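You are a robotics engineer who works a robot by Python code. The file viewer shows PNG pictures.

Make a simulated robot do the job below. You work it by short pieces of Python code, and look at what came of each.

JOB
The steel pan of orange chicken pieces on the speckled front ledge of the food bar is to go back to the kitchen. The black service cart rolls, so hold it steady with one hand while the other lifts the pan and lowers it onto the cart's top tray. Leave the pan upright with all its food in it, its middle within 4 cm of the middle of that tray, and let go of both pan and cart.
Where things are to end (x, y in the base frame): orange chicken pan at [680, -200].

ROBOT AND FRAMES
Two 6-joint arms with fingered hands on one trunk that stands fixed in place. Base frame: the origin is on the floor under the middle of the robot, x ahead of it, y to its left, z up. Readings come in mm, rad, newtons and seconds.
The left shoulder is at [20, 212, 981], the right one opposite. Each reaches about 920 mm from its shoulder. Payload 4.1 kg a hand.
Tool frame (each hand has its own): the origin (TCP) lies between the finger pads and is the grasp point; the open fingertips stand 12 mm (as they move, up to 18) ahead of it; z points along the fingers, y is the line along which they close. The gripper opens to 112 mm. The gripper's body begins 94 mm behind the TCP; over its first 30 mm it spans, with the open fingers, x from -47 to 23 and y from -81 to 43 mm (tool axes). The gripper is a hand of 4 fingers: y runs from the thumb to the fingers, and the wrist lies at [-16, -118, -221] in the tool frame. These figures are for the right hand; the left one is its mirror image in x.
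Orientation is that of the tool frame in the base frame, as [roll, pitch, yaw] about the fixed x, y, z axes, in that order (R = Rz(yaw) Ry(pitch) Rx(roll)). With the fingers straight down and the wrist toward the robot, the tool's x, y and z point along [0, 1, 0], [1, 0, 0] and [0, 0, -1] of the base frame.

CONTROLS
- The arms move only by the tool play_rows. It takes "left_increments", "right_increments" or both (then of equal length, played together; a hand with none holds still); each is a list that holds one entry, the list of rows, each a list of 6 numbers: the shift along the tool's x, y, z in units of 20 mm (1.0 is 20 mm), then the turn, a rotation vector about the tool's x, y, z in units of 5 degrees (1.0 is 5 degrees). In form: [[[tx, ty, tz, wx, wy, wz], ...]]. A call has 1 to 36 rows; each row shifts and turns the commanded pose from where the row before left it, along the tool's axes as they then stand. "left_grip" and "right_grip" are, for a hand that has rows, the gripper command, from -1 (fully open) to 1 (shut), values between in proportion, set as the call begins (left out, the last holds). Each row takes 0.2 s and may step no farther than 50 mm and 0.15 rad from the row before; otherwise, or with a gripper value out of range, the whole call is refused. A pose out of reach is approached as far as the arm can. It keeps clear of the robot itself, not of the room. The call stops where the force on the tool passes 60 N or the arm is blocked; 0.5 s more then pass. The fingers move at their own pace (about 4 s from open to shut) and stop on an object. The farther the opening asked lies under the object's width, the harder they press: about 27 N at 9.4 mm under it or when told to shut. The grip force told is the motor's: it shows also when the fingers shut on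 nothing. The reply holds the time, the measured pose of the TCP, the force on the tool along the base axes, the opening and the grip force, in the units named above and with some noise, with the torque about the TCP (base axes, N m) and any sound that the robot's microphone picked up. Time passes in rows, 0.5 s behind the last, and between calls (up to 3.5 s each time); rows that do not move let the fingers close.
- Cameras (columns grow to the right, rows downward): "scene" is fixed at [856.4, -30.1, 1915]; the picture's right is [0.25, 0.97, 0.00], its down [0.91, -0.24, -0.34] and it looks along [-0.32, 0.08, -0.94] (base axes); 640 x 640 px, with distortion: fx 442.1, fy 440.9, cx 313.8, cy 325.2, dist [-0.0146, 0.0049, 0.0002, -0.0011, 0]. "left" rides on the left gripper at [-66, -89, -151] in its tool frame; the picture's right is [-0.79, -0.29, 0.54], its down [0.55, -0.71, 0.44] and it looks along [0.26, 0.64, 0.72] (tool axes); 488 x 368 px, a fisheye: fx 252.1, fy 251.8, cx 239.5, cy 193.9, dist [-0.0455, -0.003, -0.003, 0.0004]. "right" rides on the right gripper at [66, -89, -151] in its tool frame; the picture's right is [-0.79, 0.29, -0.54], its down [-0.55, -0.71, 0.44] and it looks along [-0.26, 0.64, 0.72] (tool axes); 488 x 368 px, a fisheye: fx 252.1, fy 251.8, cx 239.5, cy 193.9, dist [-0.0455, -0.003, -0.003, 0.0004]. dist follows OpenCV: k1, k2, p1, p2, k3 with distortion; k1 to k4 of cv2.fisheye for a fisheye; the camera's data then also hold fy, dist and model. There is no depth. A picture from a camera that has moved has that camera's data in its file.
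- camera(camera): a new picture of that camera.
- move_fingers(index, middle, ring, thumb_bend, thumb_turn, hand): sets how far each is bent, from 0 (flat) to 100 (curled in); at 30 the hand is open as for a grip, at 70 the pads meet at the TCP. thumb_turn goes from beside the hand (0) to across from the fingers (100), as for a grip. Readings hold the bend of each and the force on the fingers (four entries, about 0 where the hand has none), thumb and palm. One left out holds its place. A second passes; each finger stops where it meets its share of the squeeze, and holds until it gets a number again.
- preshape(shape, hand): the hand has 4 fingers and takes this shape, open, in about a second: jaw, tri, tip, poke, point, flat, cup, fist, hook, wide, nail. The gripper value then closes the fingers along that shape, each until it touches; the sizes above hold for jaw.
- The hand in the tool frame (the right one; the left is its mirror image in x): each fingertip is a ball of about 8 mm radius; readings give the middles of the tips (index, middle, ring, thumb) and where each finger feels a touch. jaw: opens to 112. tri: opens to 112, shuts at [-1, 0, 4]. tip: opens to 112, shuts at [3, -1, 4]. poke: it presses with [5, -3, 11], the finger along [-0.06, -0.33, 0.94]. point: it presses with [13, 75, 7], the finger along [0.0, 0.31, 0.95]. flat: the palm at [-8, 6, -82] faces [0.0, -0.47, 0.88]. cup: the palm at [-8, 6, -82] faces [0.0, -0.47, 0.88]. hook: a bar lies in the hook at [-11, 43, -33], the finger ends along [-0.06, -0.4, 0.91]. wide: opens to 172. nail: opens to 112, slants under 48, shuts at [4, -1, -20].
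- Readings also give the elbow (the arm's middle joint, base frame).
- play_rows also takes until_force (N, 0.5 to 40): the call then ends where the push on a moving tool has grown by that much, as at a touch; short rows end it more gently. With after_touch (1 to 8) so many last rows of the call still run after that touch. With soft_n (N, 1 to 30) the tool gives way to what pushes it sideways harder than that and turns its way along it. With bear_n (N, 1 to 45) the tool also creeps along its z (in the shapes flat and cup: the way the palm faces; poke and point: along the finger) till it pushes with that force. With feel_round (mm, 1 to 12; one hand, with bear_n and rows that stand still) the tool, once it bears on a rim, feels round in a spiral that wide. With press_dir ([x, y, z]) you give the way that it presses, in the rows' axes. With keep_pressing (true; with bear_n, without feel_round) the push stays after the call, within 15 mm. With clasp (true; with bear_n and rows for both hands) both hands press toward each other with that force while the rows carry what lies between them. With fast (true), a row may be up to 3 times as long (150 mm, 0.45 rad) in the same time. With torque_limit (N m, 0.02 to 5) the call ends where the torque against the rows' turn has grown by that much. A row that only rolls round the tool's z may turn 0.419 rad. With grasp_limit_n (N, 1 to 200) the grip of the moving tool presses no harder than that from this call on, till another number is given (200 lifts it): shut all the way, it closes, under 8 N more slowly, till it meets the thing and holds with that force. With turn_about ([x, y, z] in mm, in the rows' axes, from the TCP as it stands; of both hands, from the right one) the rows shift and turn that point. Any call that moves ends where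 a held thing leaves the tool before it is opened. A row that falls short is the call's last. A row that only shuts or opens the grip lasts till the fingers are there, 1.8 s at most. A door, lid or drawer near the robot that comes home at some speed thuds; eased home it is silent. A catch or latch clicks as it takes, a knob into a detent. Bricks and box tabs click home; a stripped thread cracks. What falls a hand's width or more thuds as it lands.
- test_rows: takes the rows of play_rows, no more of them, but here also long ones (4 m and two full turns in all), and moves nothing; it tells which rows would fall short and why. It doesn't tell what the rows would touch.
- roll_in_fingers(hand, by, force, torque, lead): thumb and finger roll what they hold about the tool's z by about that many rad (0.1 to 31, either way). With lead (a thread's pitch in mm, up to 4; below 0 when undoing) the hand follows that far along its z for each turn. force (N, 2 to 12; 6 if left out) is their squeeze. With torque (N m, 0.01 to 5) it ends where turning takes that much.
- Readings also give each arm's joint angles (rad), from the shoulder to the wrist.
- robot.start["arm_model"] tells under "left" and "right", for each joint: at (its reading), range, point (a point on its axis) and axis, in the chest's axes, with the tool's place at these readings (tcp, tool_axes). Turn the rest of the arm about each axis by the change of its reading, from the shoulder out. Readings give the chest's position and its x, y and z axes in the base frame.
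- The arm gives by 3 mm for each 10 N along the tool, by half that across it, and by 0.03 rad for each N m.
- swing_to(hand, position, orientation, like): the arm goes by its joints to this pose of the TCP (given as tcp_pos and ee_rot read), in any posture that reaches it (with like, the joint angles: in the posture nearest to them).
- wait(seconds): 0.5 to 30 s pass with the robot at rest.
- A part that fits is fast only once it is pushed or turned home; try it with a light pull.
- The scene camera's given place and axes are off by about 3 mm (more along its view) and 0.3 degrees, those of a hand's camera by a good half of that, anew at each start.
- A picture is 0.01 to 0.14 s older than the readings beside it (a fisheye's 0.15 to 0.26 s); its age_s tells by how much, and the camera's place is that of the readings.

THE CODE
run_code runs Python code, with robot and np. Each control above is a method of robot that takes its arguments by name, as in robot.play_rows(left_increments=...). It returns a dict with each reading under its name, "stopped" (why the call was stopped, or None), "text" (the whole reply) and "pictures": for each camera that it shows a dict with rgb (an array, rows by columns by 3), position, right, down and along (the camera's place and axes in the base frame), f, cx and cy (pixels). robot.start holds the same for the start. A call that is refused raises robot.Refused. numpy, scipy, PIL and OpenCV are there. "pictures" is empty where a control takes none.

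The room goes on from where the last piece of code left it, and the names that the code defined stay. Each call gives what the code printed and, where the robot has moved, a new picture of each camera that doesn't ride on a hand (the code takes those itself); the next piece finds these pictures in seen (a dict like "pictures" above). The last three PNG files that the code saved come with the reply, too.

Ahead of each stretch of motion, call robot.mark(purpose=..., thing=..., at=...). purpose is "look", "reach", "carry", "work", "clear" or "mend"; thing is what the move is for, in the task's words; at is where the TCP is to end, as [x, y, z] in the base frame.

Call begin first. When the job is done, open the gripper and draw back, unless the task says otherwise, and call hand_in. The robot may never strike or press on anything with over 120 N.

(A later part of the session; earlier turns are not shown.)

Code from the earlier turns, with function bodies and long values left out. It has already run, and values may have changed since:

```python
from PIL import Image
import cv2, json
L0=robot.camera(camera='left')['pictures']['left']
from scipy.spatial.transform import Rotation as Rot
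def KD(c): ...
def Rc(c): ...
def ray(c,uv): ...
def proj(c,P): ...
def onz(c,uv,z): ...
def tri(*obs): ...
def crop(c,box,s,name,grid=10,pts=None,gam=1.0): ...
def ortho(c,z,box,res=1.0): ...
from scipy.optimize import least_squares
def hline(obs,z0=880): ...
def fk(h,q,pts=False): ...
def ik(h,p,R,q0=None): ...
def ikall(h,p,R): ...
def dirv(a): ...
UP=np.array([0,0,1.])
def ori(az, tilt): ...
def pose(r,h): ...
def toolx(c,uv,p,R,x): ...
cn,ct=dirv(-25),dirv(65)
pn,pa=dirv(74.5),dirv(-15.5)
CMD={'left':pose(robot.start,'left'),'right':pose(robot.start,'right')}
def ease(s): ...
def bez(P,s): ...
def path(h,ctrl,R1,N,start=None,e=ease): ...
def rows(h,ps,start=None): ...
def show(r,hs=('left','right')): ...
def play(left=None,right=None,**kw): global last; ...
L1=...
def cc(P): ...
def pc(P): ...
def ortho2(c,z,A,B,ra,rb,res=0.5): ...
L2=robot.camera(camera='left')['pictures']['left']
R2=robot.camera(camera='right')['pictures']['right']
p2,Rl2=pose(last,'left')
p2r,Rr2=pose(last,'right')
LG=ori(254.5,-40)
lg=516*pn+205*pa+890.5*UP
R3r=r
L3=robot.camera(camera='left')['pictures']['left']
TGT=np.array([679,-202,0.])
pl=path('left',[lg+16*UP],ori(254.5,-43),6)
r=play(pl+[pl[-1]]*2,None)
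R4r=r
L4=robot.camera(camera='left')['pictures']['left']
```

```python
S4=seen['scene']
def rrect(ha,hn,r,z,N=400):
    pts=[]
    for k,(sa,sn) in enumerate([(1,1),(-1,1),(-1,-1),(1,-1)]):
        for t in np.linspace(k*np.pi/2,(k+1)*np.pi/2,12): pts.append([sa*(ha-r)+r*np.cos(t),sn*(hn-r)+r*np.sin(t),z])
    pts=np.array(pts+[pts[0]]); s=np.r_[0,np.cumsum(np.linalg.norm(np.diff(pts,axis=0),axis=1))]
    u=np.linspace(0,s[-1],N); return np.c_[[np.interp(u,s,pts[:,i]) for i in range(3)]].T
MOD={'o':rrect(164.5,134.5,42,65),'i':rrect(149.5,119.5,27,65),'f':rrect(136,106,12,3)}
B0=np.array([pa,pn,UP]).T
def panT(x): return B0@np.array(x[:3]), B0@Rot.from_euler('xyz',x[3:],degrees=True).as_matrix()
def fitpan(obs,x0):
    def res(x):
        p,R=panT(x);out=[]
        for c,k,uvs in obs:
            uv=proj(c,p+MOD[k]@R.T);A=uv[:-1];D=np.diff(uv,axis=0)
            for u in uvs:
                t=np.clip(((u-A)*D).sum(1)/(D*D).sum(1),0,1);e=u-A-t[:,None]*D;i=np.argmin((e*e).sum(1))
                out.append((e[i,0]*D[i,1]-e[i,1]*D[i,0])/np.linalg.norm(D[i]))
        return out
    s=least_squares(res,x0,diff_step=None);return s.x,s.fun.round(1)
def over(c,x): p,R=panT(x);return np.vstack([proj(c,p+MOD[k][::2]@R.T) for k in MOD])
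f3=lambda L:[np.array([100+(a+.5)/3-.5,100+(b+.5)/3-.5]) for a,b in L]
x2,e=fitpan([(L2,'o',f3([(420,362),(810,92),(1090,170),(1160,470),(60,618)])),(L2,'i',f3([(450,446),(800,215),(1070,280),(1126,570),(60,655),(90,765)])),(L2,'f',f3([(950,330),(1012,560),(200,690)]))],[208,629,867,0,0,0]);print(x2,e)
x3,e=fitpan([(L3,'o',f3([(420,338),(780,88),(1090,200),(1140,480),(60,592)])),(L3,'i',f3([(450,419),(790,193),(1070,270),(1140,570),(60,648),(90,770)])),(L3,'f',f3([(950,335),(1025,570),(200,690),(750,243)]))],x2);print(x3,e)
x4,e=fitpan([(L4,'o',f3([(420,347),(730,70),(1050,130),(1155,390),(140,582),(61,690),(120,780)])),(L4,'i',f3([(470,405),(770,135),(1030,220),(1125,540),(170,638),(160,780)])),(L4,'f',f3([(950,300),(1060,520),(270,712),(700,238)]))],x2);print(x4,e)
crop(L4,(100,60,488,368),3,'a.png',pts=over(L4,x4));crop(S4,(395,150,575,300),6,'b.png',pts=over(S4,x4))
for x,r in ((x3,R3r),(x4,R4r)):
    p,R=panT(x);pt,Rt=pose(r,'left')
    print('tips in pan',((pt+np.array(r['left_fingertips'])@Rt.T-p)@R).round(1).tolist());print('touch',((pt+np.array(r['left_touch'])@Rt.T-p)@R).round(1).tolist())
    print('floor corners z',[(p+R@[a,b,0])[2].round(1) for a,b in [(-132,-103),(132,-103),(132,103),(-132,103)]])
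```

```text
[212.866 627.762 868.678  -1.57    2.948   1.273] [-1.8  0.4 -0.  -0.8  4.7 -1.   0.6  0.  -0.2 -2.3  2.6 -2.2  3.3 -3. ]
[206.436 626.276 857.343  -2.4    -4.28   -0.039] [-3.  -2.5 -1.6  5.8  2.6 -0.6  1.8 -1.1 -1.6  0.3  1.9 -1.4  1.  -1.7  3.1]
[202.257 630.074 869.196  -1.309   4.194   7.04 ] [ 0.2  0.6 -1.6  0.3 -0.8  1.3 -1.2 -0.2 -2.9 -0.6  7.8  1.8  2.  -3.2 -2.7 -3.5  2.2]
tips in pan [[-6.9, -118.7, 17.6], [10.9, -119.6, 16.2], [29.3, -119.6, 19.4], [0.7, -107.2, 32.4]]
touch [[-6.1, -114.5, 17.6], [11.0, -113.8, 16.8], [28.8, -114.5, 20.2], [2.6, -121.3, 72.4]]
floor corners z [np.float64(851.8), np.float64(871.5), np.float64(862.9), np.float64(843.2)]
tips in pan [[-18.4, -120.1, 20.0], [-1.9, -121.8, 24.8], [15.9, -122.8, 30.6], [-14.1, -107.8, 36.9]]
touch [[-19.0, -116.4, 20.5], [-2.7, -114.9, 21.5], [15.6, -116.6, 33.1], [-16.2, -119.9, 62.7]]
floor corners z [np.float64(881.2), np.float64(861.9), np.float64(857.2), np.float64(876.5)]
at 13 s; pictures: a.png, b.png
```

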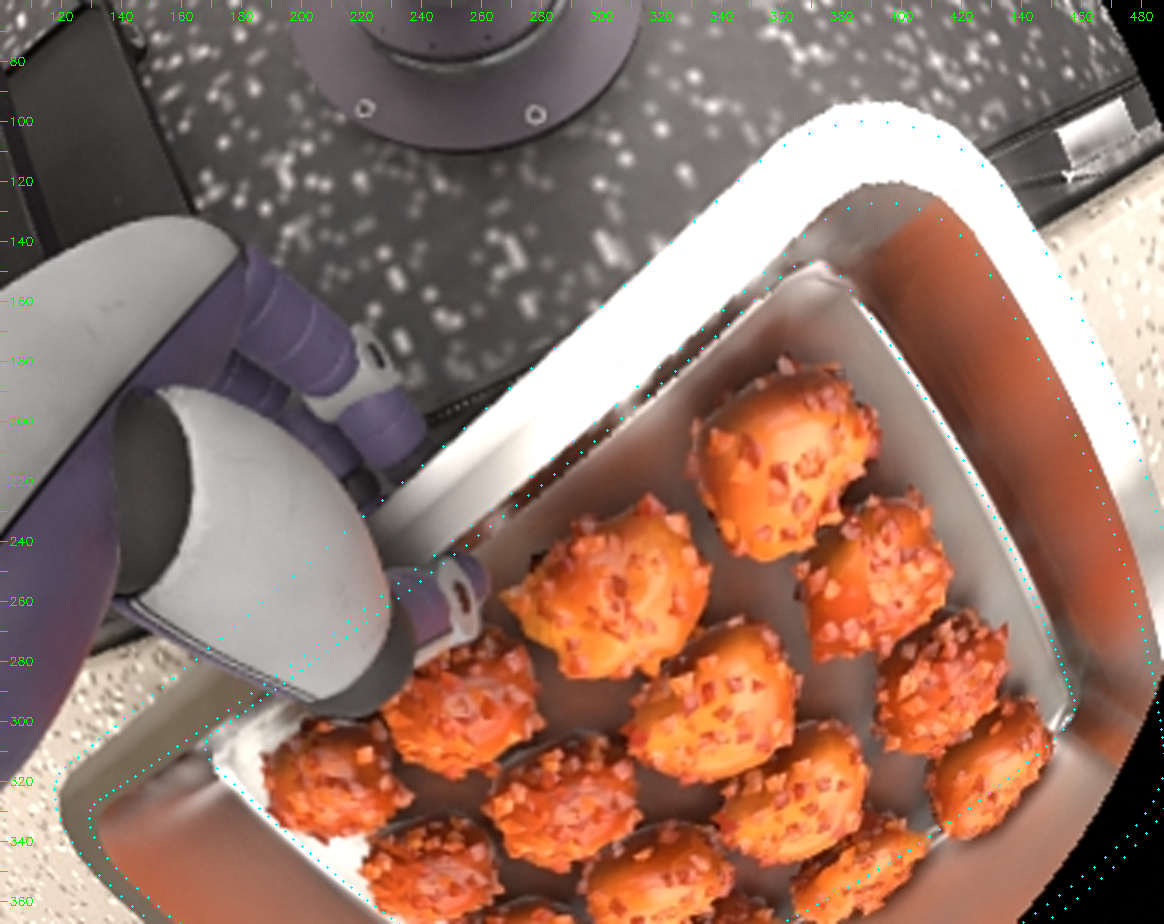

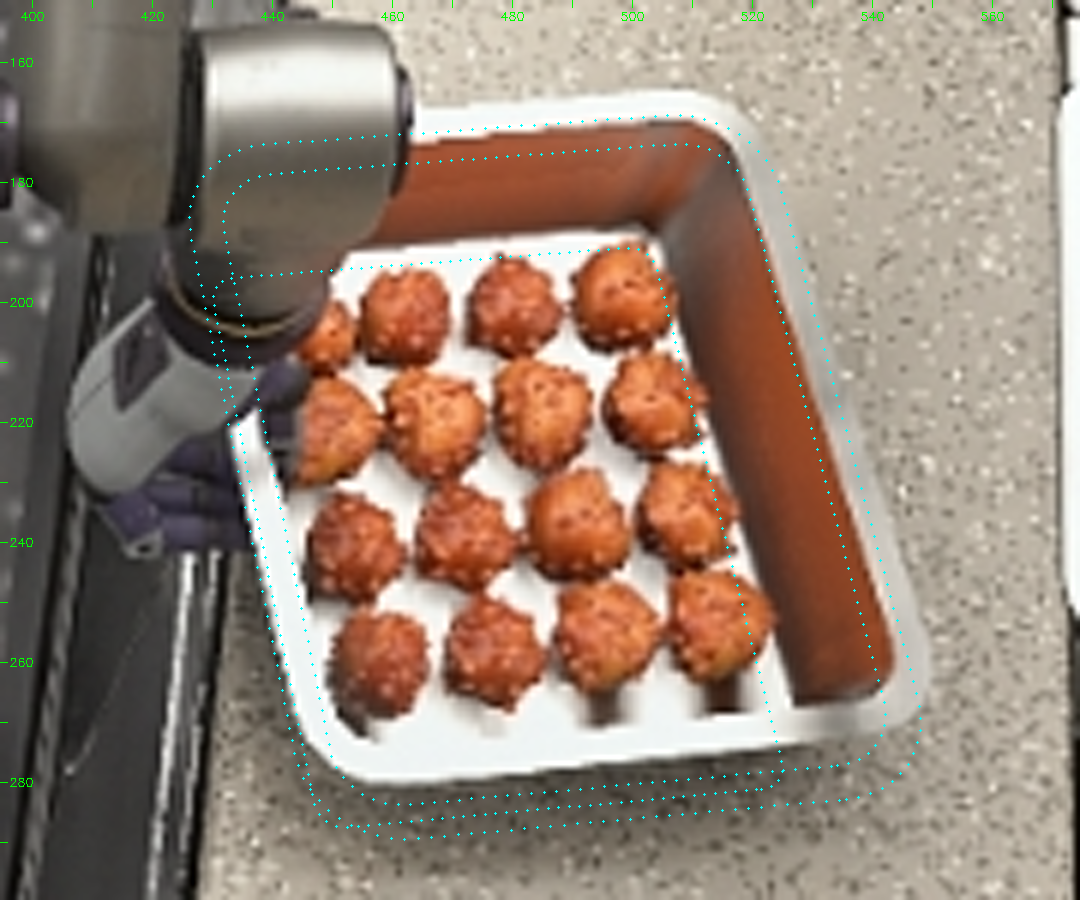

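```python
def orthoT(c,p,R,z,ra=(-175,175),rb=(-145,145),res=0.5):
    a=np.arange(ra[0],ra[1],res);b=np.arange(rb[1],rb[0],-res)
    X,Y=np.meshgrid(a,b);P=p+np.c_[X.ravel(),Y.ravel(),np.full(X.size,z)]@R.T
    uv=proj(c,P).astype(np.float32).reshape(X.shape+(2,));return cv2.remap(c['rgb'],uv[...,0],uv[...,1],cv2.INTER_CUBIC),uv
sift=cv2.SIFT_create(contrastThreshold=0.01)
def match(cA,xA,cB,xB):
    o=[]
    for c,x in ((cA,xA),(cB,xB)):
        im,uv=orthoT(c,*panT(x),35); g=im[...,1]
        m=((im[...,0].astype(int)-im[...,2])>110).astype(np.uint8)
        k,d=sift.detectAndCompute(g,m); P=np.float32([q.pt for q in k])
        U=np.c_[cv2.remap(uv[...,0],P[:,:1],P[:,1:],1),cv2.remap(uv[...,1],P[:,:1],P[:,1:],1)];o.append((P,U,d))
    ms=[a for a,b in cv2.BFMatcher().knnMatch(o[0][2],o[1][2],k=2) if a.distance<0.75*b.distance and np.linalg.norm(o[0][0][a.queryIdx]-o[1][0][a.trainIdx])<70]
    return o[0][1][[m.queryIdx for m in ms]],o[1][1][[m.trainIdx for m in ms]]
X0=np.array([208,629,867,0,0,0.])
def track(cB,xB,cA=L2,xA=X0):
    for it in range(2):
        a,b=match(cA,xA,cB,xB); p,R=panT(xA);Q=[]
        for u in a:
            o,d=ray(cA,u);o=(o-p)@R;d=d@R;Q.append(o+d*(38-o[2])/d[2])
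        Q=np.array(Q)
        def res(x): p,R=panT(x);return (proj(cB,p+Q@R.T)-b).ravel()
        s=least_squares(res,xB,loss='cauchy',f_scale=0.7);xB=s.x
    return s.x,len(a),np.median(np.abs(s.fun))
x3,*e=track(L3,X0);print(x3,e)
x4,*e=track(L4,np.array([200,630,868,0,0,7.]));print(x4,e)
def rep(x,r):
    p,R=panT(x);pt,Rt=pose(r,'left')
    print('tcp in pan',((pt-p)@R).round(1),'tips in pan',((pt+np.array(r['left_fingertips'])@Rt.T-p)@R).round(1).tolist())
    if 'left_touch' in r: print('touch',[((pt+Rt@np.array(t)-p)@R).round(1).tolist() if t else None for t in r['left_touch']])
    print('floor corners z',[float((p+R@[a,b,0])[2].round(1)) for a,b in [(-132,-103),(132,-103),(132,103),(-132,103)]])
rep(x3,R3r);rep(x4,R4r)
Image.fromarray(np.vstack([np.hstack([orthoT(c,*panT(x),z)[0] for c,x in ((L3,x3),(L4,x4))]) for z in (65,2)])).save('a.png')
print(R4r['text'])
```

```text
[208.054 626.899 865.868  -0.871   0.073   0.406] [331, np.float64(0.27133461794380764)]
[193.745 630.585 866.942  -0.046   0.272   7.386] [219, np.float64(0.35555446962800374)]
tcp in pan [  -4.2 -111.2   22. ] tips in pan [[-11.2, -118.6, 11.7], [6.7, -119.6, 11.7], [24.8, -119.7, 16.2], [-4.6, -106.8, 26.6]]
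touch [[-10.3, -114.4, 11.6], [6.8, -113.9, 12.1], [24.3, -114.7, 16.8], [-5.8, -119.8, 67.1]]
floor corners z [867.6, 867.3, 864.1, 864.5]
tcp in pan [  -1.9 -114.6   38.2] tips in pan [[-9.2, -121.1, 26.1], [7.6, -122.8, 29.8], [25.8, -123.9, 34.4], [-3.7, -108.5, 42.4]]
touch [[-9.7, -117.4, 26.6], [6.7, -116.0, 26.4], [25.7, -117.5, 36.8], [-4.1, -120.1, 68.6]]
floor corners z [867.6, 866.4, 866.2, 867.5]
time: 13.0
left_tcp_pos: [337.3, 442.7, 905.2]
left_ee_rot: [-2.422, -0.005, -0.274]
left_wrist_force: [1.3, -1.9, -3.2]
left_mean force: [1.01, -1.78, -3.37]
left_wrist_torque: [-1.04, 0.09, 0.02]
left_grip_width: 15.2
left_gripper_force: 26.9
left_shape: jaw
left_bend: [67.0, 69.0, 71.0, 66.0, 100.0]
left_finger forces: [18.9, 7.8, 0.9, 0.0, 24.9, 0.0]
left_fingertips: [[-6.4, 13.5, 4.1], [10.5, 10.7, 1.8], [28.7, 6.8, -0.6], [-2.5, -7.2, 0.6]]
left_touch: [[-7.4, 10.4, 6.1], [8.6, 8.0, 8.7], [27.8, 0.5, 1.7], [-1.1, -15.8, -26.6]]
left_joint angles: [0.161, 0.117, 0.0, 2.239, -0.599, 0.784, -1.58]
left_elbow: [101.0, 349.1, 1318.2]
right_tcp_pos: [442.0, -508.3, 867.3]
right_ee_rot: [3.06, 0.002, 2.709]
right_wrist_force: [0.1, -0.1, 0.3]
right_mean force: [0.33, -0.2, 0.32]
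right_wrist_torque: [0.01, 0.01, 0.11]
right_grip_width: 0.0
right_gripper_force: 27.2
right_shape: jaw
right_bend: [70.0, 71.0, 71.0, 68.0, 100.0]
right_finger forces: [14.7, 4.9, 6.1, 0.0, 25.9, 0.0]
right_fingertips: [[6.6, 5.1, 5.2], [-10.5, 5.6, 2.9], [-28.9, 6.2, 0.9], [-0.2, -11.2, 2.7]]
right_touch: [[6.1, 0.4, 3.6], [-11.4, 1.0, 2.8], [-28.6, 0.9, -0.3], [0.5, -4.7, 3.0]]
right_joint angles: [0.661, 0.625, 0.0, 1.133, 0.44, 1.374, -1.939]
right_elbow: [213.3, -449.9, 1191.9]
left joints allow a turn about the tool's z of: [2.269, -0.524]
chest position: [0.4, -0.6, 980.0]
chest axes: [[1.0, -0.0001, -0.0001], [0.0001, 1.0, 0.0], [0.0001, 0.0, 1.0]]
at 13 s; pictures: a.png
```

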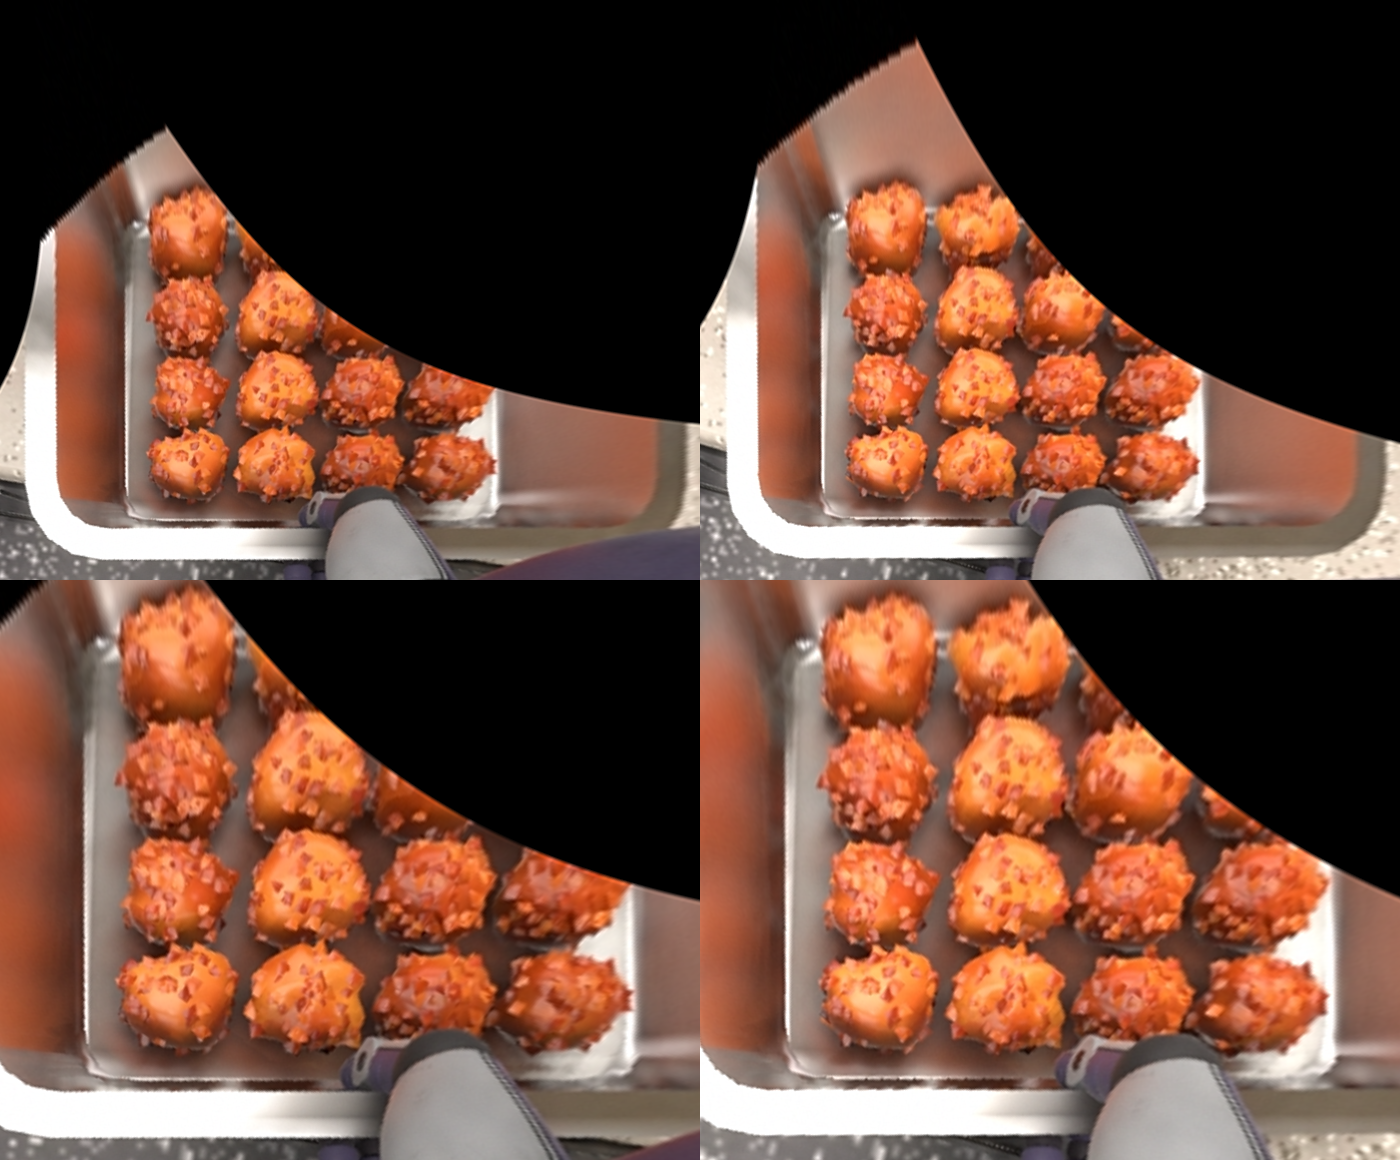

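```python
r=robot.camera(camera='left');print({k:r.get(k) for k in ('time','left_wrist_force','left_wrist_torque','left_finger forces')})
robot.mark(purpose='mend',thing='orange chicken pan (test the grip that slipped)',at=(lg+19*UP).round().tolist())
p0,Rc0=CMD['left']
pl=[(p0+k*UP,Rc0) for k in (1,2,3,3,3)]
r=play(pl,None,until_force=6); show(r,('left',)); R5r=r
L5=robot.camera(camera='left')['pictures']['left']
x5,*e=track(L5,x4);print(x5,e);rep(x5,R5r)
```

```text
{'time': None, 'left_wrist_force': None, 'left_wrist_torque': None, 'left_finger forces': None}
t 14.4 stopped stopped in row 4 (left hand): the force on the tool changed by as much as was asked; the commanded pose now lies on the row's line, as far along as the tool got
left_tcp_pos: [335.9, 443.0, 904.2]
left_ee_rot: [-2.446, -0.01, -0.274]
left_wrist_force: [-0.1, 3.1, 0.0]
left_wrist_torque: [-0.89, 0.04, 0.04]
left_grip_width: 14.0
left_gripper_force: 27.0
left_shape: jaw
left_bend: [67.0, 69.0, 71.0, 66.0, 100.0]
left_finger forces: [14.7, 6.1, 0.2, 0.0, 23.7, 0.0]
left_fingertips: [[-6.4, 13.5, 4.1], [11.5, 10.0, 1.5], [28.7, 6.8, -0.6], [-1.3, -8.9, 0.0]]
left_touch: [[-7.3, 9.2, 6.0], [8.8, 5.8, 5.4], -, [0.2, -14.8, -26.7]]
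left_joint angles: [0.171, 0.117, 0.0, 2.222, -0.559, 0.791, -1.625]
left_elbow: [97.2, 348.8, 1320.2]
left joints allow a turn about the tool's z of: [2.269, -0.524]
stopped in row 4 (left hand): the force on the tool changed by as much as was asked; the commanded pose now lies on the row's line, as far along as the tool got
[193.901 630.706 868.487   0.086   0.371   7.326] [203, np.float64(0.34416429865609643)]
tcp in pan [  -3.5 -114.5   35.9] tips in pan [[-10.6, -121.4, 24.0], [7.2, -122.7, 28.5], [24.3, -123.8, 32.4], [-4.0, -107.6, 41.5]]
touch [[-11.0, -116.8, 25.2], [5.3, -116.7, 28.1], None, [-4.5, -120.2, 65.8]]
floor corners z [869.2, 867.5, 867.8, 869.5]
at 14 s; pictures: scene
```

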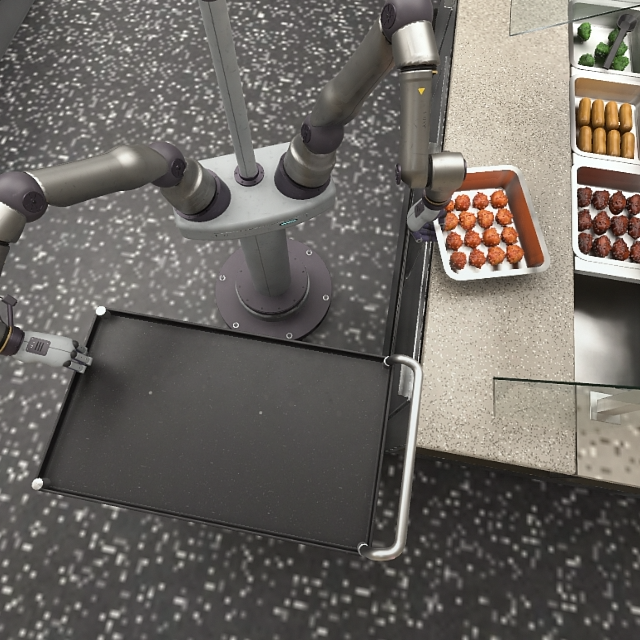

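```python
import re,ast
def sync(h):
    def tp(row):
        t=robot.test_rows(**{h+'_increments':[[row]]})['text']
        l=[x for x in t.split('\n') if x.startswith(h+' fingertips')][0]
        return np.array(ast.literal_eval(l.split(': ')[1]))
    T0=tp([0]*6); M=np.array([(tp([50*(i==0),50*(i==1),50*(i==2),0,0,0])-T0).mean(0)/1000 for i in range(3)]).T
    R=Rot.from_matrix(M).as_matrix(); p=(T0-np.array(last[h+'_fingertips'])@R.T).mean(0)
    CMD[h]=(p,R); print('cmd',h,p.round(1),Rot.from_matrix(R).as_euler('xyz').round(3))
sync('left')
def brief(r):
    print(r['time'],r['stopped'],r['left_tcp_pos'],r['left_ee_rot'],'F',r['left_wrist_force'],r.get('left_mean force'),'M',r['left_wrist_torque'],'ff',r['left_finger forces'],'bend',r['left_bend'],'\n  tips',r['left_fingertips'],'touch',r.get('left_touch'))
for k in range(2):
    p0,Rc0=CMD['left']
    r=play([(p0+1.5*UP,Rc0),(p0+3*UP,Rc0)],None);brief(r)
R6r=r
L6=robot.camera(camera='left')['pictures']['left']
x6,*e=track(L6,x4);print(x6,e);rep(x6,R6r)
```

```text
cmd left [335.8 442.8 905.5] [-2.422 -0.002 -0.275]
15.3 None [334.9, 443.0, 905.4] [-2.446, -0.01, -0.276] F [0.5, 1.5, -7.8] None M [-0.81, -0.01, 0.0] ff [15.1, 6.9, 0.3, 0.0, 22.0, 0.0] bend [67.0, 69.0, 71.0, 66.0, 100.0] 
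  tips [[-6.4, 13.5, 4.1], [10.7, 10.8, 2.5], [29.3, 6.5, -1.8], [-1.3, -8.9, 0.0]] touch [[-7.6, 9.0, 6.0], [9.0, 6.4, 7.2], [27.9, 0.9, 2.5], [-0.6, -15.0, -26.0]]
16.2 None [334.7, 440.8, 906.9] [-2.445, -0.011, -0.274] F [0.3, 1.1, -9.6] None M [-0.87, -0.03, 0.01] ff [15.9, 6.8, 0.7, 0.0, 22.5, 0.0] bend [67.0, 69.0, 71.0, 66.0, 100.0] 
  tips [[-7.5, 13.9, 2.5], [10.7, 10.8, 2.5], [29.3, 6.5, -1.8], [0.2, -6.9, 0.0]] touch [[-8.2, 9.4, 5.9], [8.6, 8.4, 6.9], [28.0, 1.2, 0.5], [0.4, -14.4, -25.4]]
[193.607 628.782 869.009  -0.79    0.323   7.364] [211, np.float64(0.3565827696547217)]
tcp in pan [  -3.9 -115.6   36.3] tips in pan [[-12.3, -123.4, 25.2], [6.0, -123.5, 27.5], [24.4, -125.5, 33.8], [-3.0, -110.4, 40.8]]
touch [[-12.3, -117.7, 25.6], [4.6, -118.6, 25.7], [23.8, -119.8, 35.5], [-4.6, -121.2, 64.9]]
floor corners z [871.2, 869.7, 866.8, 868.3]
at 16 s; pictures: scene
```

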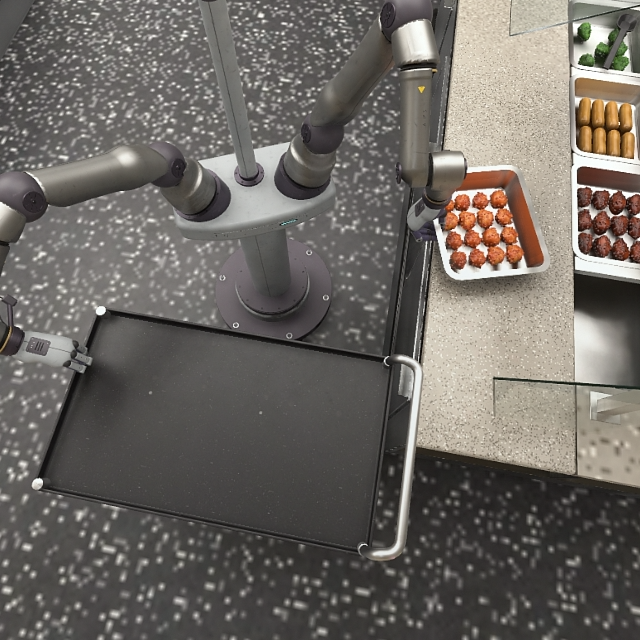

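```python
def rotw(ax,deg): return Rot.from_rotvec(np.array(ax)*np.radians(deg)).as_matrix()
robot.mark(purpose='carry',thing='orange chicken pan',at=(TGT-115*cn+890*UP).round().tolist())
p0,Rc0=CMD['left']; ax=dirv(-8.2)
pl=[(p0+8*UP*(k/6)**1.5,rotw(ax,7*ease(k/6)**0.8)@Rc0) for k in range(1,7)]
r=play(pl,None);brief(r);R7r=r
L7=robot.camera(camera='left')['pictures']['left']
x7,*e=track(L7,x6);print(x7,e);rep(x7,R7r)
crop(L7,(100,60,488,368),3,'a.png')
```

```text
18.4 None [335.6, 442.6, 918.0] [-2.308, 0.017, -0.269] F [-1.0, -2.0, -7.4] None M [-0.89, 0.17, 0.02] ff [15.5, 6.7, 2.4, 0.1, 20.5, 0.1] bend [66.0, 66.0, 70.0, 64.0, 100.0] 
  tips [[-6.7, 14.5, 2.7], [10.7, 13.1, 3.4], [29.4, 8.9, -1.7], [1.5, -10.6, 1.4]] touch [[-7.5, 10.2, 7.4], [8.4, 12.7, 9.9], [29.1, 3.6, 1.8], [1.3, -16.7, -21.6]]
[195.492 629.228 879.508   0.614   4.301   4.739] [249, np.float64(0.24223844396584582)]
tcp in pan [  -2.6 -113.    39.6] tips in pan [[-9.2, -120.3, 26.7], [8.2, -120.3, 28.3], [26.3, -122.7, 35.9], [-0.9, -105.0, 46.6]]
touch [[-9.5, -113.9, 26.7], [6.6, -115.1, 24.1], [26.5, -116.5, 37.5], [-3.3, -117.6, 66.6]]
floor corners z [888.3, 868.5, 870.7, 890.5]
at 18 s; pictures: scene, a.png
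```

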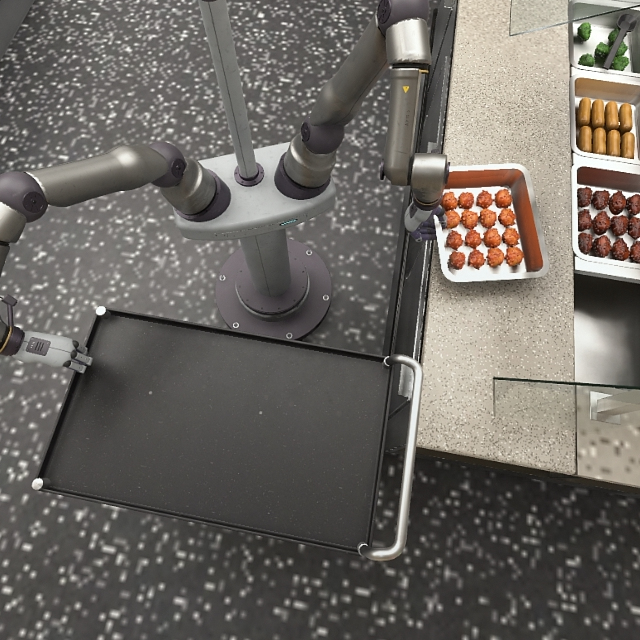

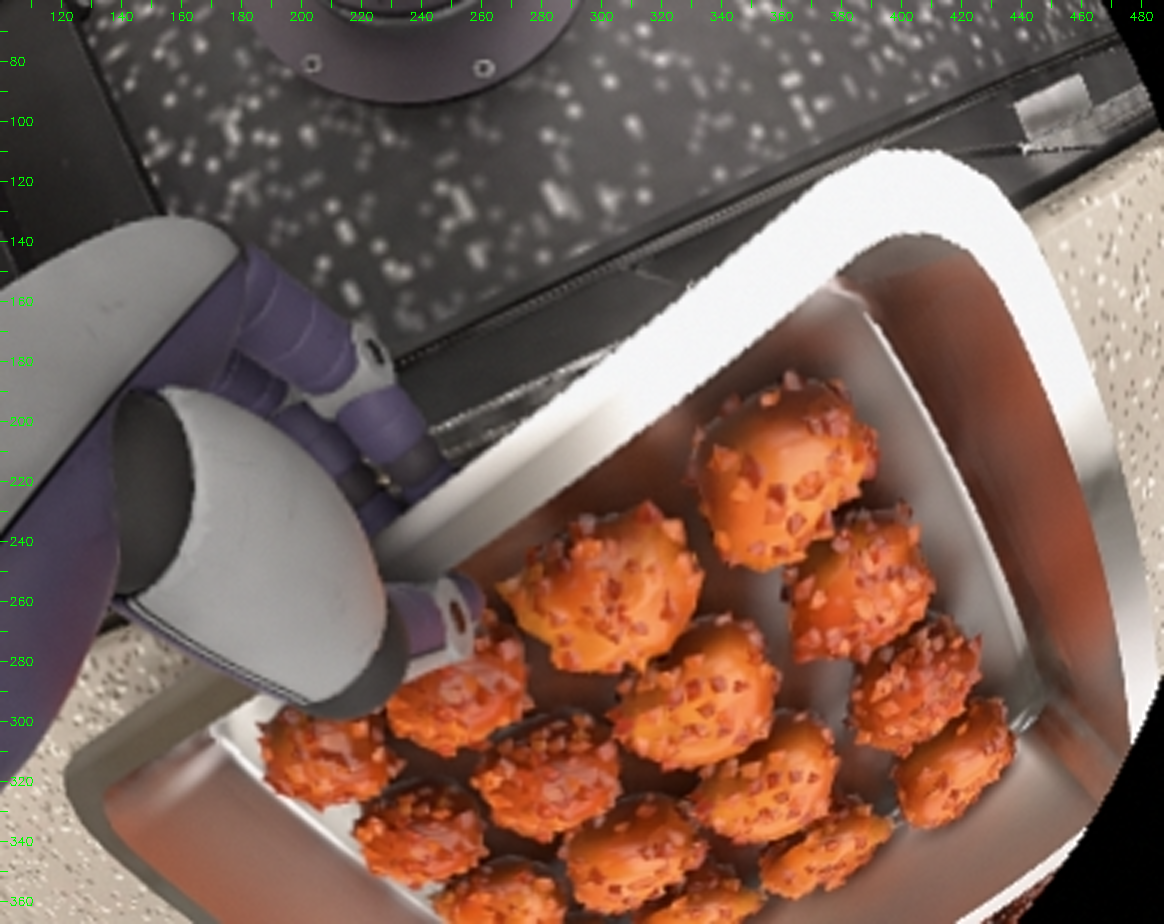

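```python
S7=seen['scene']
L8=robot.camera(camera='left')['pictures']['left']
x8,*e=track(L8,x7);print(x8,e)
r=robot.wait(seconds=0.5);last=r;show(r,('left',));R8r=r
L8=robot.camera(camera='left')['pictures']['left']
x8,*e=track(L8,x7);print(x8,e);rep(x8,R8r)
crop(L8,(100,60,488,368),3,'a.png')
S8=robot.camera(camera='scene')['pictures']['scene'];crop(S8,(395,150,575,300),6,'b.png')
```

```text
[195.479 629.227 879.519   0.618   4.279   4.733] [247, np.float64(0.25835081150833616)]
t 18.9 stopped None
left_tcp_pos: [335.9, 442.4, 920.6]
left_ee_rot: [-2.292, 0.01, -0.27]
left_wrist_force: [-0.4, -0.4, -10.4]
left_mean force: [-0.19, 0.32, -9.81]
left_wrist_torque: [-1.0, 0.11, 0.07]
left_grip_width: 15.2
left_gripper_force: 26.7
left_shape: jaw
left_bend: [67.0, 66.0, 71.0, 66.0, 100.0]
left_finger forces: [17.0, 9.7, 2.0, 0.0, 26.2, 0.0]
left_fingertips: [[-6.9, 12.9, 3.7], [10.9, 13.2, 2.4], [28.7, 5.8, -2.1], [1.0, -12.6, 2.6]]
left_touch: [[-9.4, 11.5, 8.7], [7.3, 14.2, 11.3], [28.5, 1.9, 1.7], [1.3, -15.4, -16.7]]
left_joint angles: [0.091, 0.087, 0.0, 2.328, -0.803, 0.798, -1.344]
left_elbow: [89.2, 344.7, 1322.1]
[199.684 630.058 871.536  -1.65    0.276   4.241] [333, np.float64(0.21669757942962065)]
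tcp in pan [  -2.9 -115.5   45.7] tips in pan [[-10.3, -120.3, 33.5], [7.4, -122.8, 34.0], [25.3, -122.9, 42.4], [-1.1, -105.5, 53.8]]
touch [[-12.4, -115.4, 31.4], [4.2, -116.3, 27.5], [25.5, -117.5, 43.0], [-1.7, -118.6, 68.2]]
floor corners z [875.1, 873.9, 867.9, 869.2]
at 19 s; pictures: scene, a.png, b.png
```

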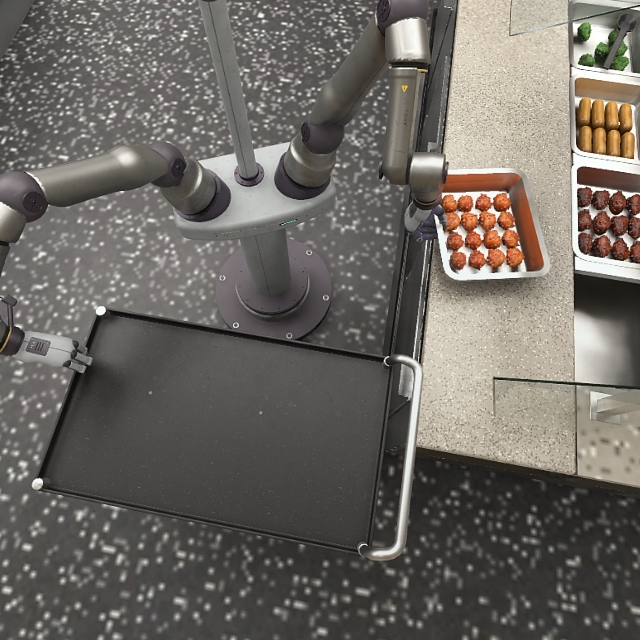

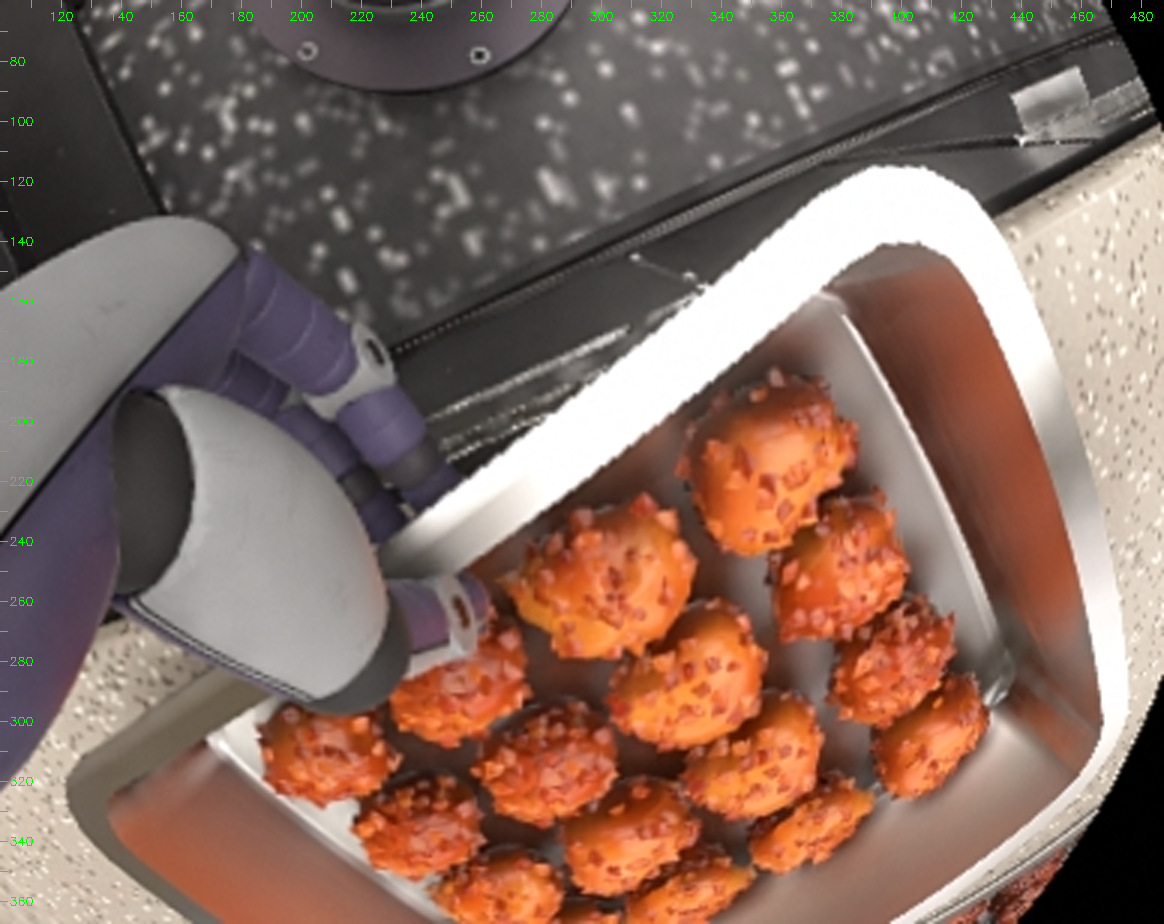

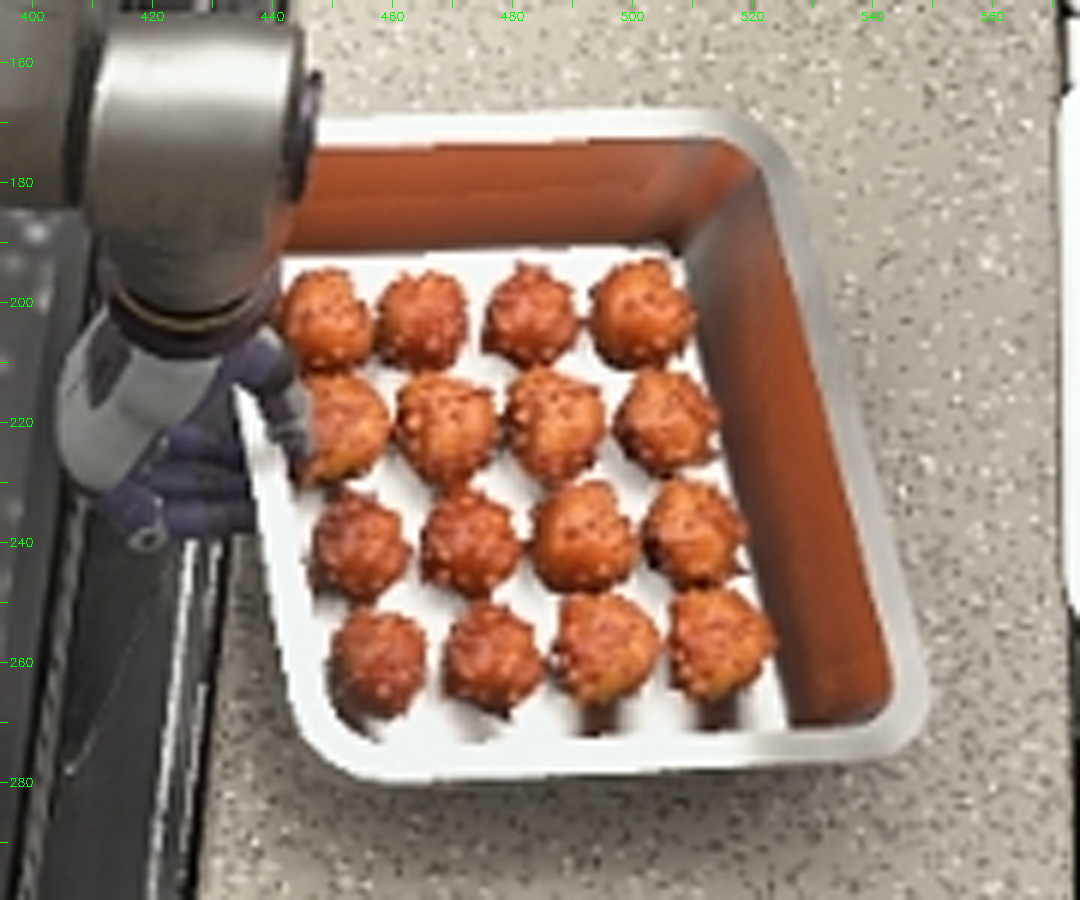

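```python
ims=[]
for c in (S4,S7,S8,seen['scene']):
    crop(c,(400,150,570,300),4,'t.png');ims.append(np.array(Image.open('t.png')));print(c['age_s'])
Image.fromarray(np.vstack([np.hstack(ims[:2]),np.hstack(ims[2:])])).save('a.png')
r=robot.camera(camera='left');print(r['text']);L9=r['pictures']['left']
x9,*e=track(L9,x8);print(x9,e,L9['position'],L8['position'],L7['position'],L7['age_s'])
import os;os.remove('t.png')
print(R7r['text'][-400:])
```

```text
0.026
0.05
0.029
0.029
taken
[199.685 630.094 871.506  -1.627   0.279   4.25 ] [319, np.float64(0.21356652065485093)] [ 259.4  406.6 1088.3] [ 259.4  406.6 1088.3] [ 260.   408.6 1087.2] 0.228
2, 0.9], [-0.2, -11.2, 2.7]]
right_touch: [[6.3, 0.1, 4.2], [-11.0, -0.2, 4.1], [-29.6, 1.2, -0.1], [0.0, -4.7, 2.6]]
right_joint angles: [0.661, 0.625, 0.0, 1.129, 0.438, 1.377, -1.939]
right_elbow: [213.3, -449.9, 1191.9]
left joints allow a turn about the tool's z of: [2.269, -0.524]
chest position: [0.4, -0.4, 980.0]
chest axes: [[1.0, 0.0, -0.0001], [0.0, 1.0, -0.0002], [0.0001, 0.0002, 1.0]]
at 19 s; pictures: a.png
```

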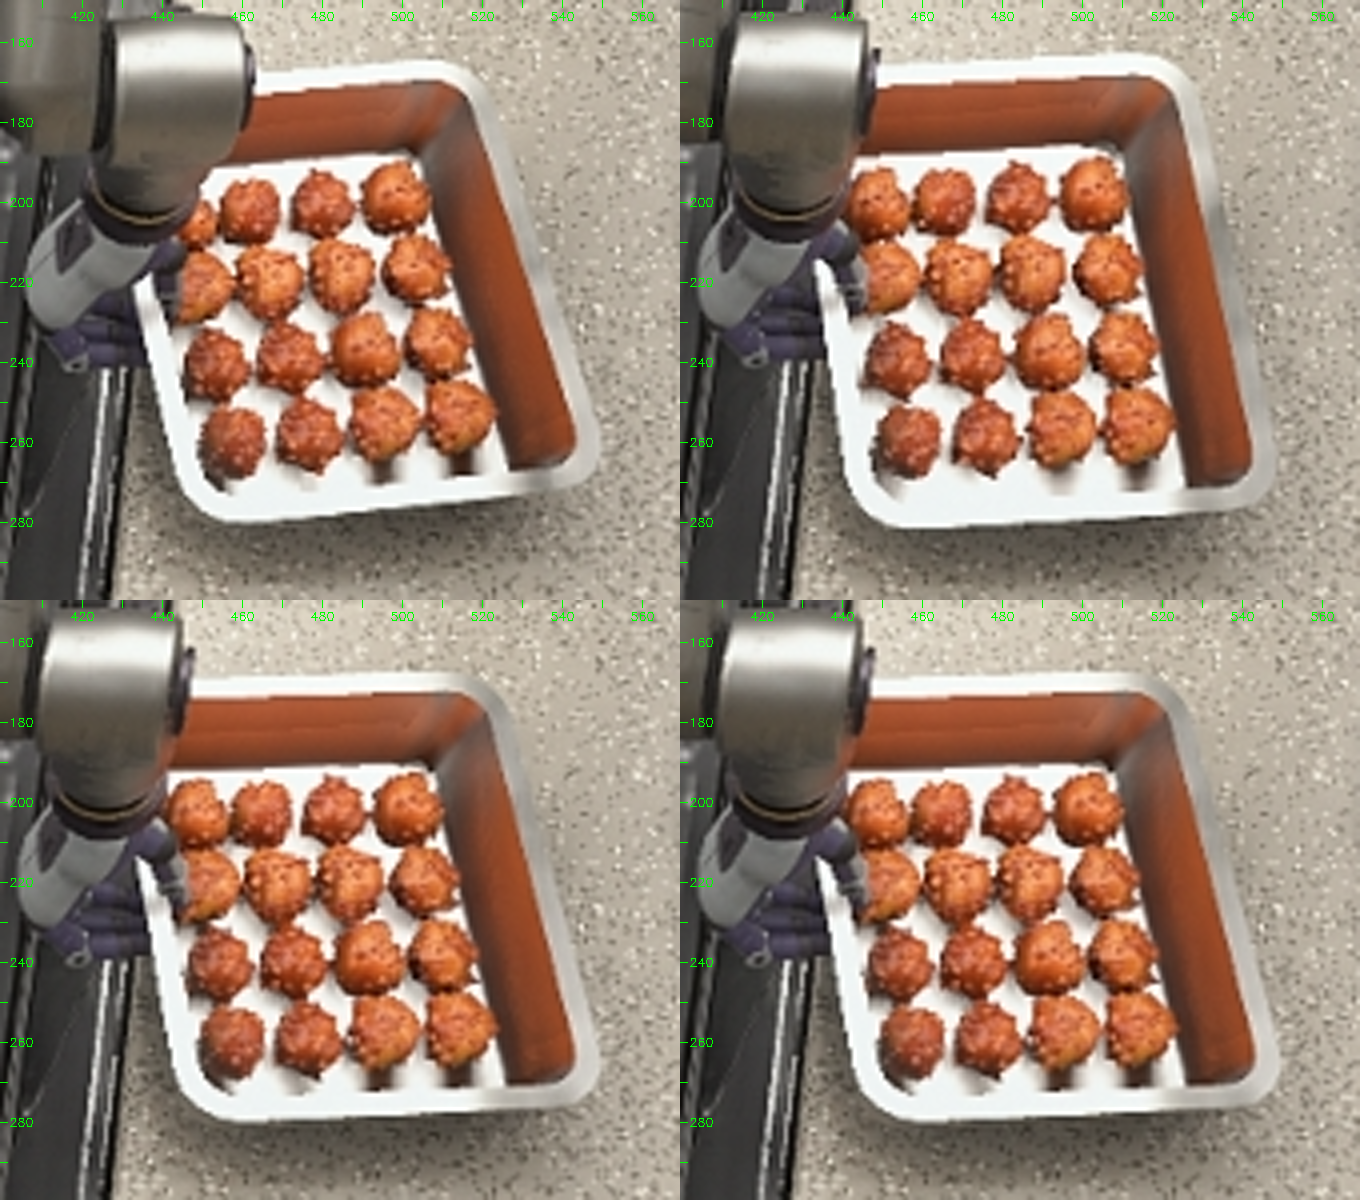

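```python
def ugrasp(x,tilt=48,roll=5,tcp=(-2.5,-102,11.2)):
    p,R=panT(x); az=np.degrees(np.arctan2(R[1,1],R[0,1])); n=dirv(az); a=dirv(az-90)
    c=np.array([p[0],p[1],867.])
    return c+tcp[0]*a+tcp[1]*n+tcp[2]*UP, rotw(n,roll)@ori(az+180,-tilt), a, n
shift=-35*ct+12*cn
g,G,a_,n_=ugrasp(x9);print(g+shift,ik('left',g+shift,G,last['left_joint angles']), (rotw(n_,5)@UP)@a_)
print(ik('left',g+shift-25*n_+40*UP,G,last['left_joint angles']))
sync('left')
p0,Rc0=CMD['left']
robot.mark(purpose='mend',thing='orange chicken pan (draw it over the ledge edge for a grip from below)',at=(p0+shift-4*UP).round().tolist())
r=play(path('left',[p0-4*UP+shift*0.3,p0+shift-4*UP],Rc0,7),None);brief(r);R10r=r
L10=robot.camera(camera='left')['pictures']['left']
xg=x9.copy();xg[:3]+=B0.T@shift
x10,*e=track(L10,xg);print(x10,e);rep(x10,r)
Image.fromarray(np.hstack([orthoT(L10,*panT(x10),z)[0] for z in (65,25)])).save('a.png')
```

```text
[334.554 417.466 878.2  ] (array([ 0.063,  0.22 ,  0.   ,  2.357, -0.849,  0.782, -1.147]), 3.0756635989016514e-13) 0.08715574274765818
(array([-0.064,  0.148,  0.   ,  2.319, -0.723,  0.911, -1.18 ]), 1.3407997437648516e-11)
cmd left [336.  442.9 919.6] [-2.301  0.015 -0.274]
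20.6 None [332.7, 405.5, 914.3] [-2.297, 0.015, -0.275] F [-0.6, 0.0, -9.3] None M [-0.81, 0.07, 0.07] ff [16.1, 7.8, 2.1, 0.0, 23.8, 0.0] bend [67.0, 67.0, 72.0, 66.0, 100.0] 
  tips [[-6.9, 12.9, 3.7], [10.9, 13.2, 2.4], [29.5, 4.7, -3.3], [0.9, -11.5, 1.6]] touch [[-9.1, 11.2, 7.1], [7.5, 12.4, 10.8], [28.4, 0.4, 0.9], [0.8, -13.4, -15.8]]
[204.199 595.099 867.79   -0.264   0.228   4.701] [284, np.float64(0.1984886503317682)]
tcp in pan [  -1.6 -115.9   46. ] tips in pan [[-9.1, -121.0, 33.9], [8.5, -123.7, 34.3], [27.3, -124.0, 44.3], [0.1, -107.2, 53.5]]
touch [[-11.0, -117.2, 33.0], [5.6, -116.6, 29.4], [26.7, -118.0, 44.8], [-0.9, -119.0, 66.5]]
floor corners z [868.8, 867.7, 866.8, 867.8]
at 21 s; pictures: scene, a.png
```

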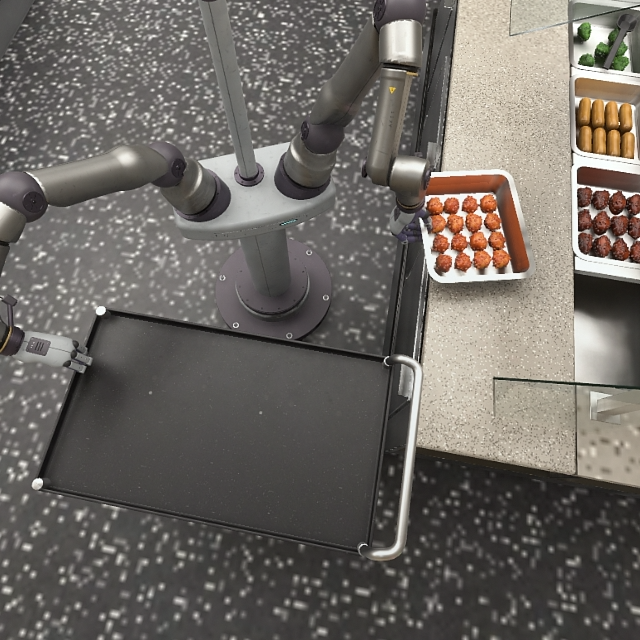

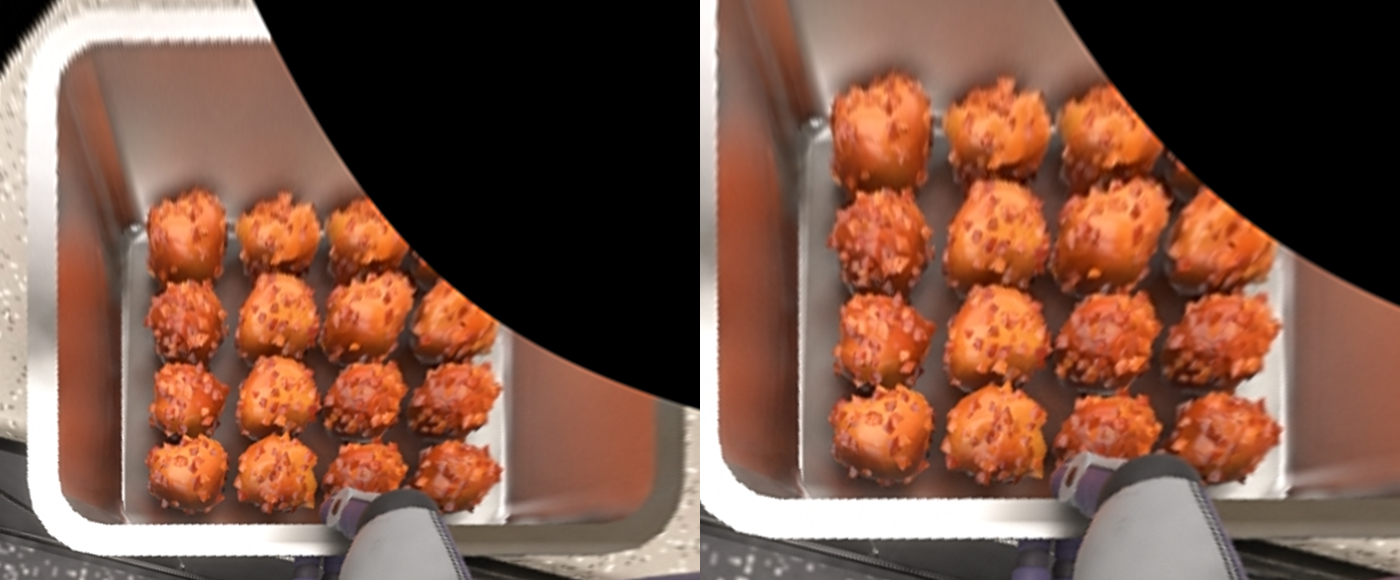

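```python
g,G,a_,n_=ugrasp(x10,tcp=(-1.5,-103,13))
for aa in (-15,0,37): print('ledge edge in pan n at a',aa,(541.3-(panT(x10)[0]+aa*a_)@ct)/(n_@ct))
robot.mark(purpose='mend',thing='orange chicken pan (grip anew, fingers under its bottom edge)',at=g.round().tolist())
p0,Rc0=CMD['left']
pl=[(p0,Rc0)]*2+path('left',[p0-22*UP,g],G,7)
r=play(pl,None,left_grip=0.22);brief(r);R11r=r
L11=robot.camera(camera='left')['pictures']['left']
x11,*e=track(L11,x10);print(x11,e);rep(x11,r)
crop(L11,(100,60,488,368),3,'a.png')
```

```text
ledge edge in pan n at a -15 -78.04531575827545
ledge edge in pan n at a 0 -81.84145814383405
ledge edge in pan n at a 37 -91.20527602821169
23.8 None [333.0, 418.0, 879.0] [-2.303, 0.085, -0.19] F [0.1, 0.3, 0.5] None M [0.03, -0.01, 0.0] ff [0.1, 0.0, 0.1, 0.0, 0.5, 0.0] bend [54.0, 55.0, 55.0, 55.0, 100.0] 
  tips [[-9.4, 29.0, 3.8], [10.5, 29.2, 4.6], [30.9, 29.6, 0.6], [-0.1, -31.6, 3.3]] touch [None, None, None, [-5.4, -28.1, 8.9]]
[205.069 595.973 865.758  -0.202   0.18    4.609] [342, np.float64(0.3124523718444152)]
tcp in pan [  -4.3 -104.2   12.9] tips in pan [[-15.7, -120.7, -10.5], [4.1, -120.2, -12.8], [24.7, -123.5, -12.1], [-2.7, -80.7, 34.2]]
touch [None, None, None, [-8.5, -78.9, 28.3]]
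floor corners z [866.5, 865.7, 865.0, 865.8]
at 24 s; pictures: scene, a.png
```

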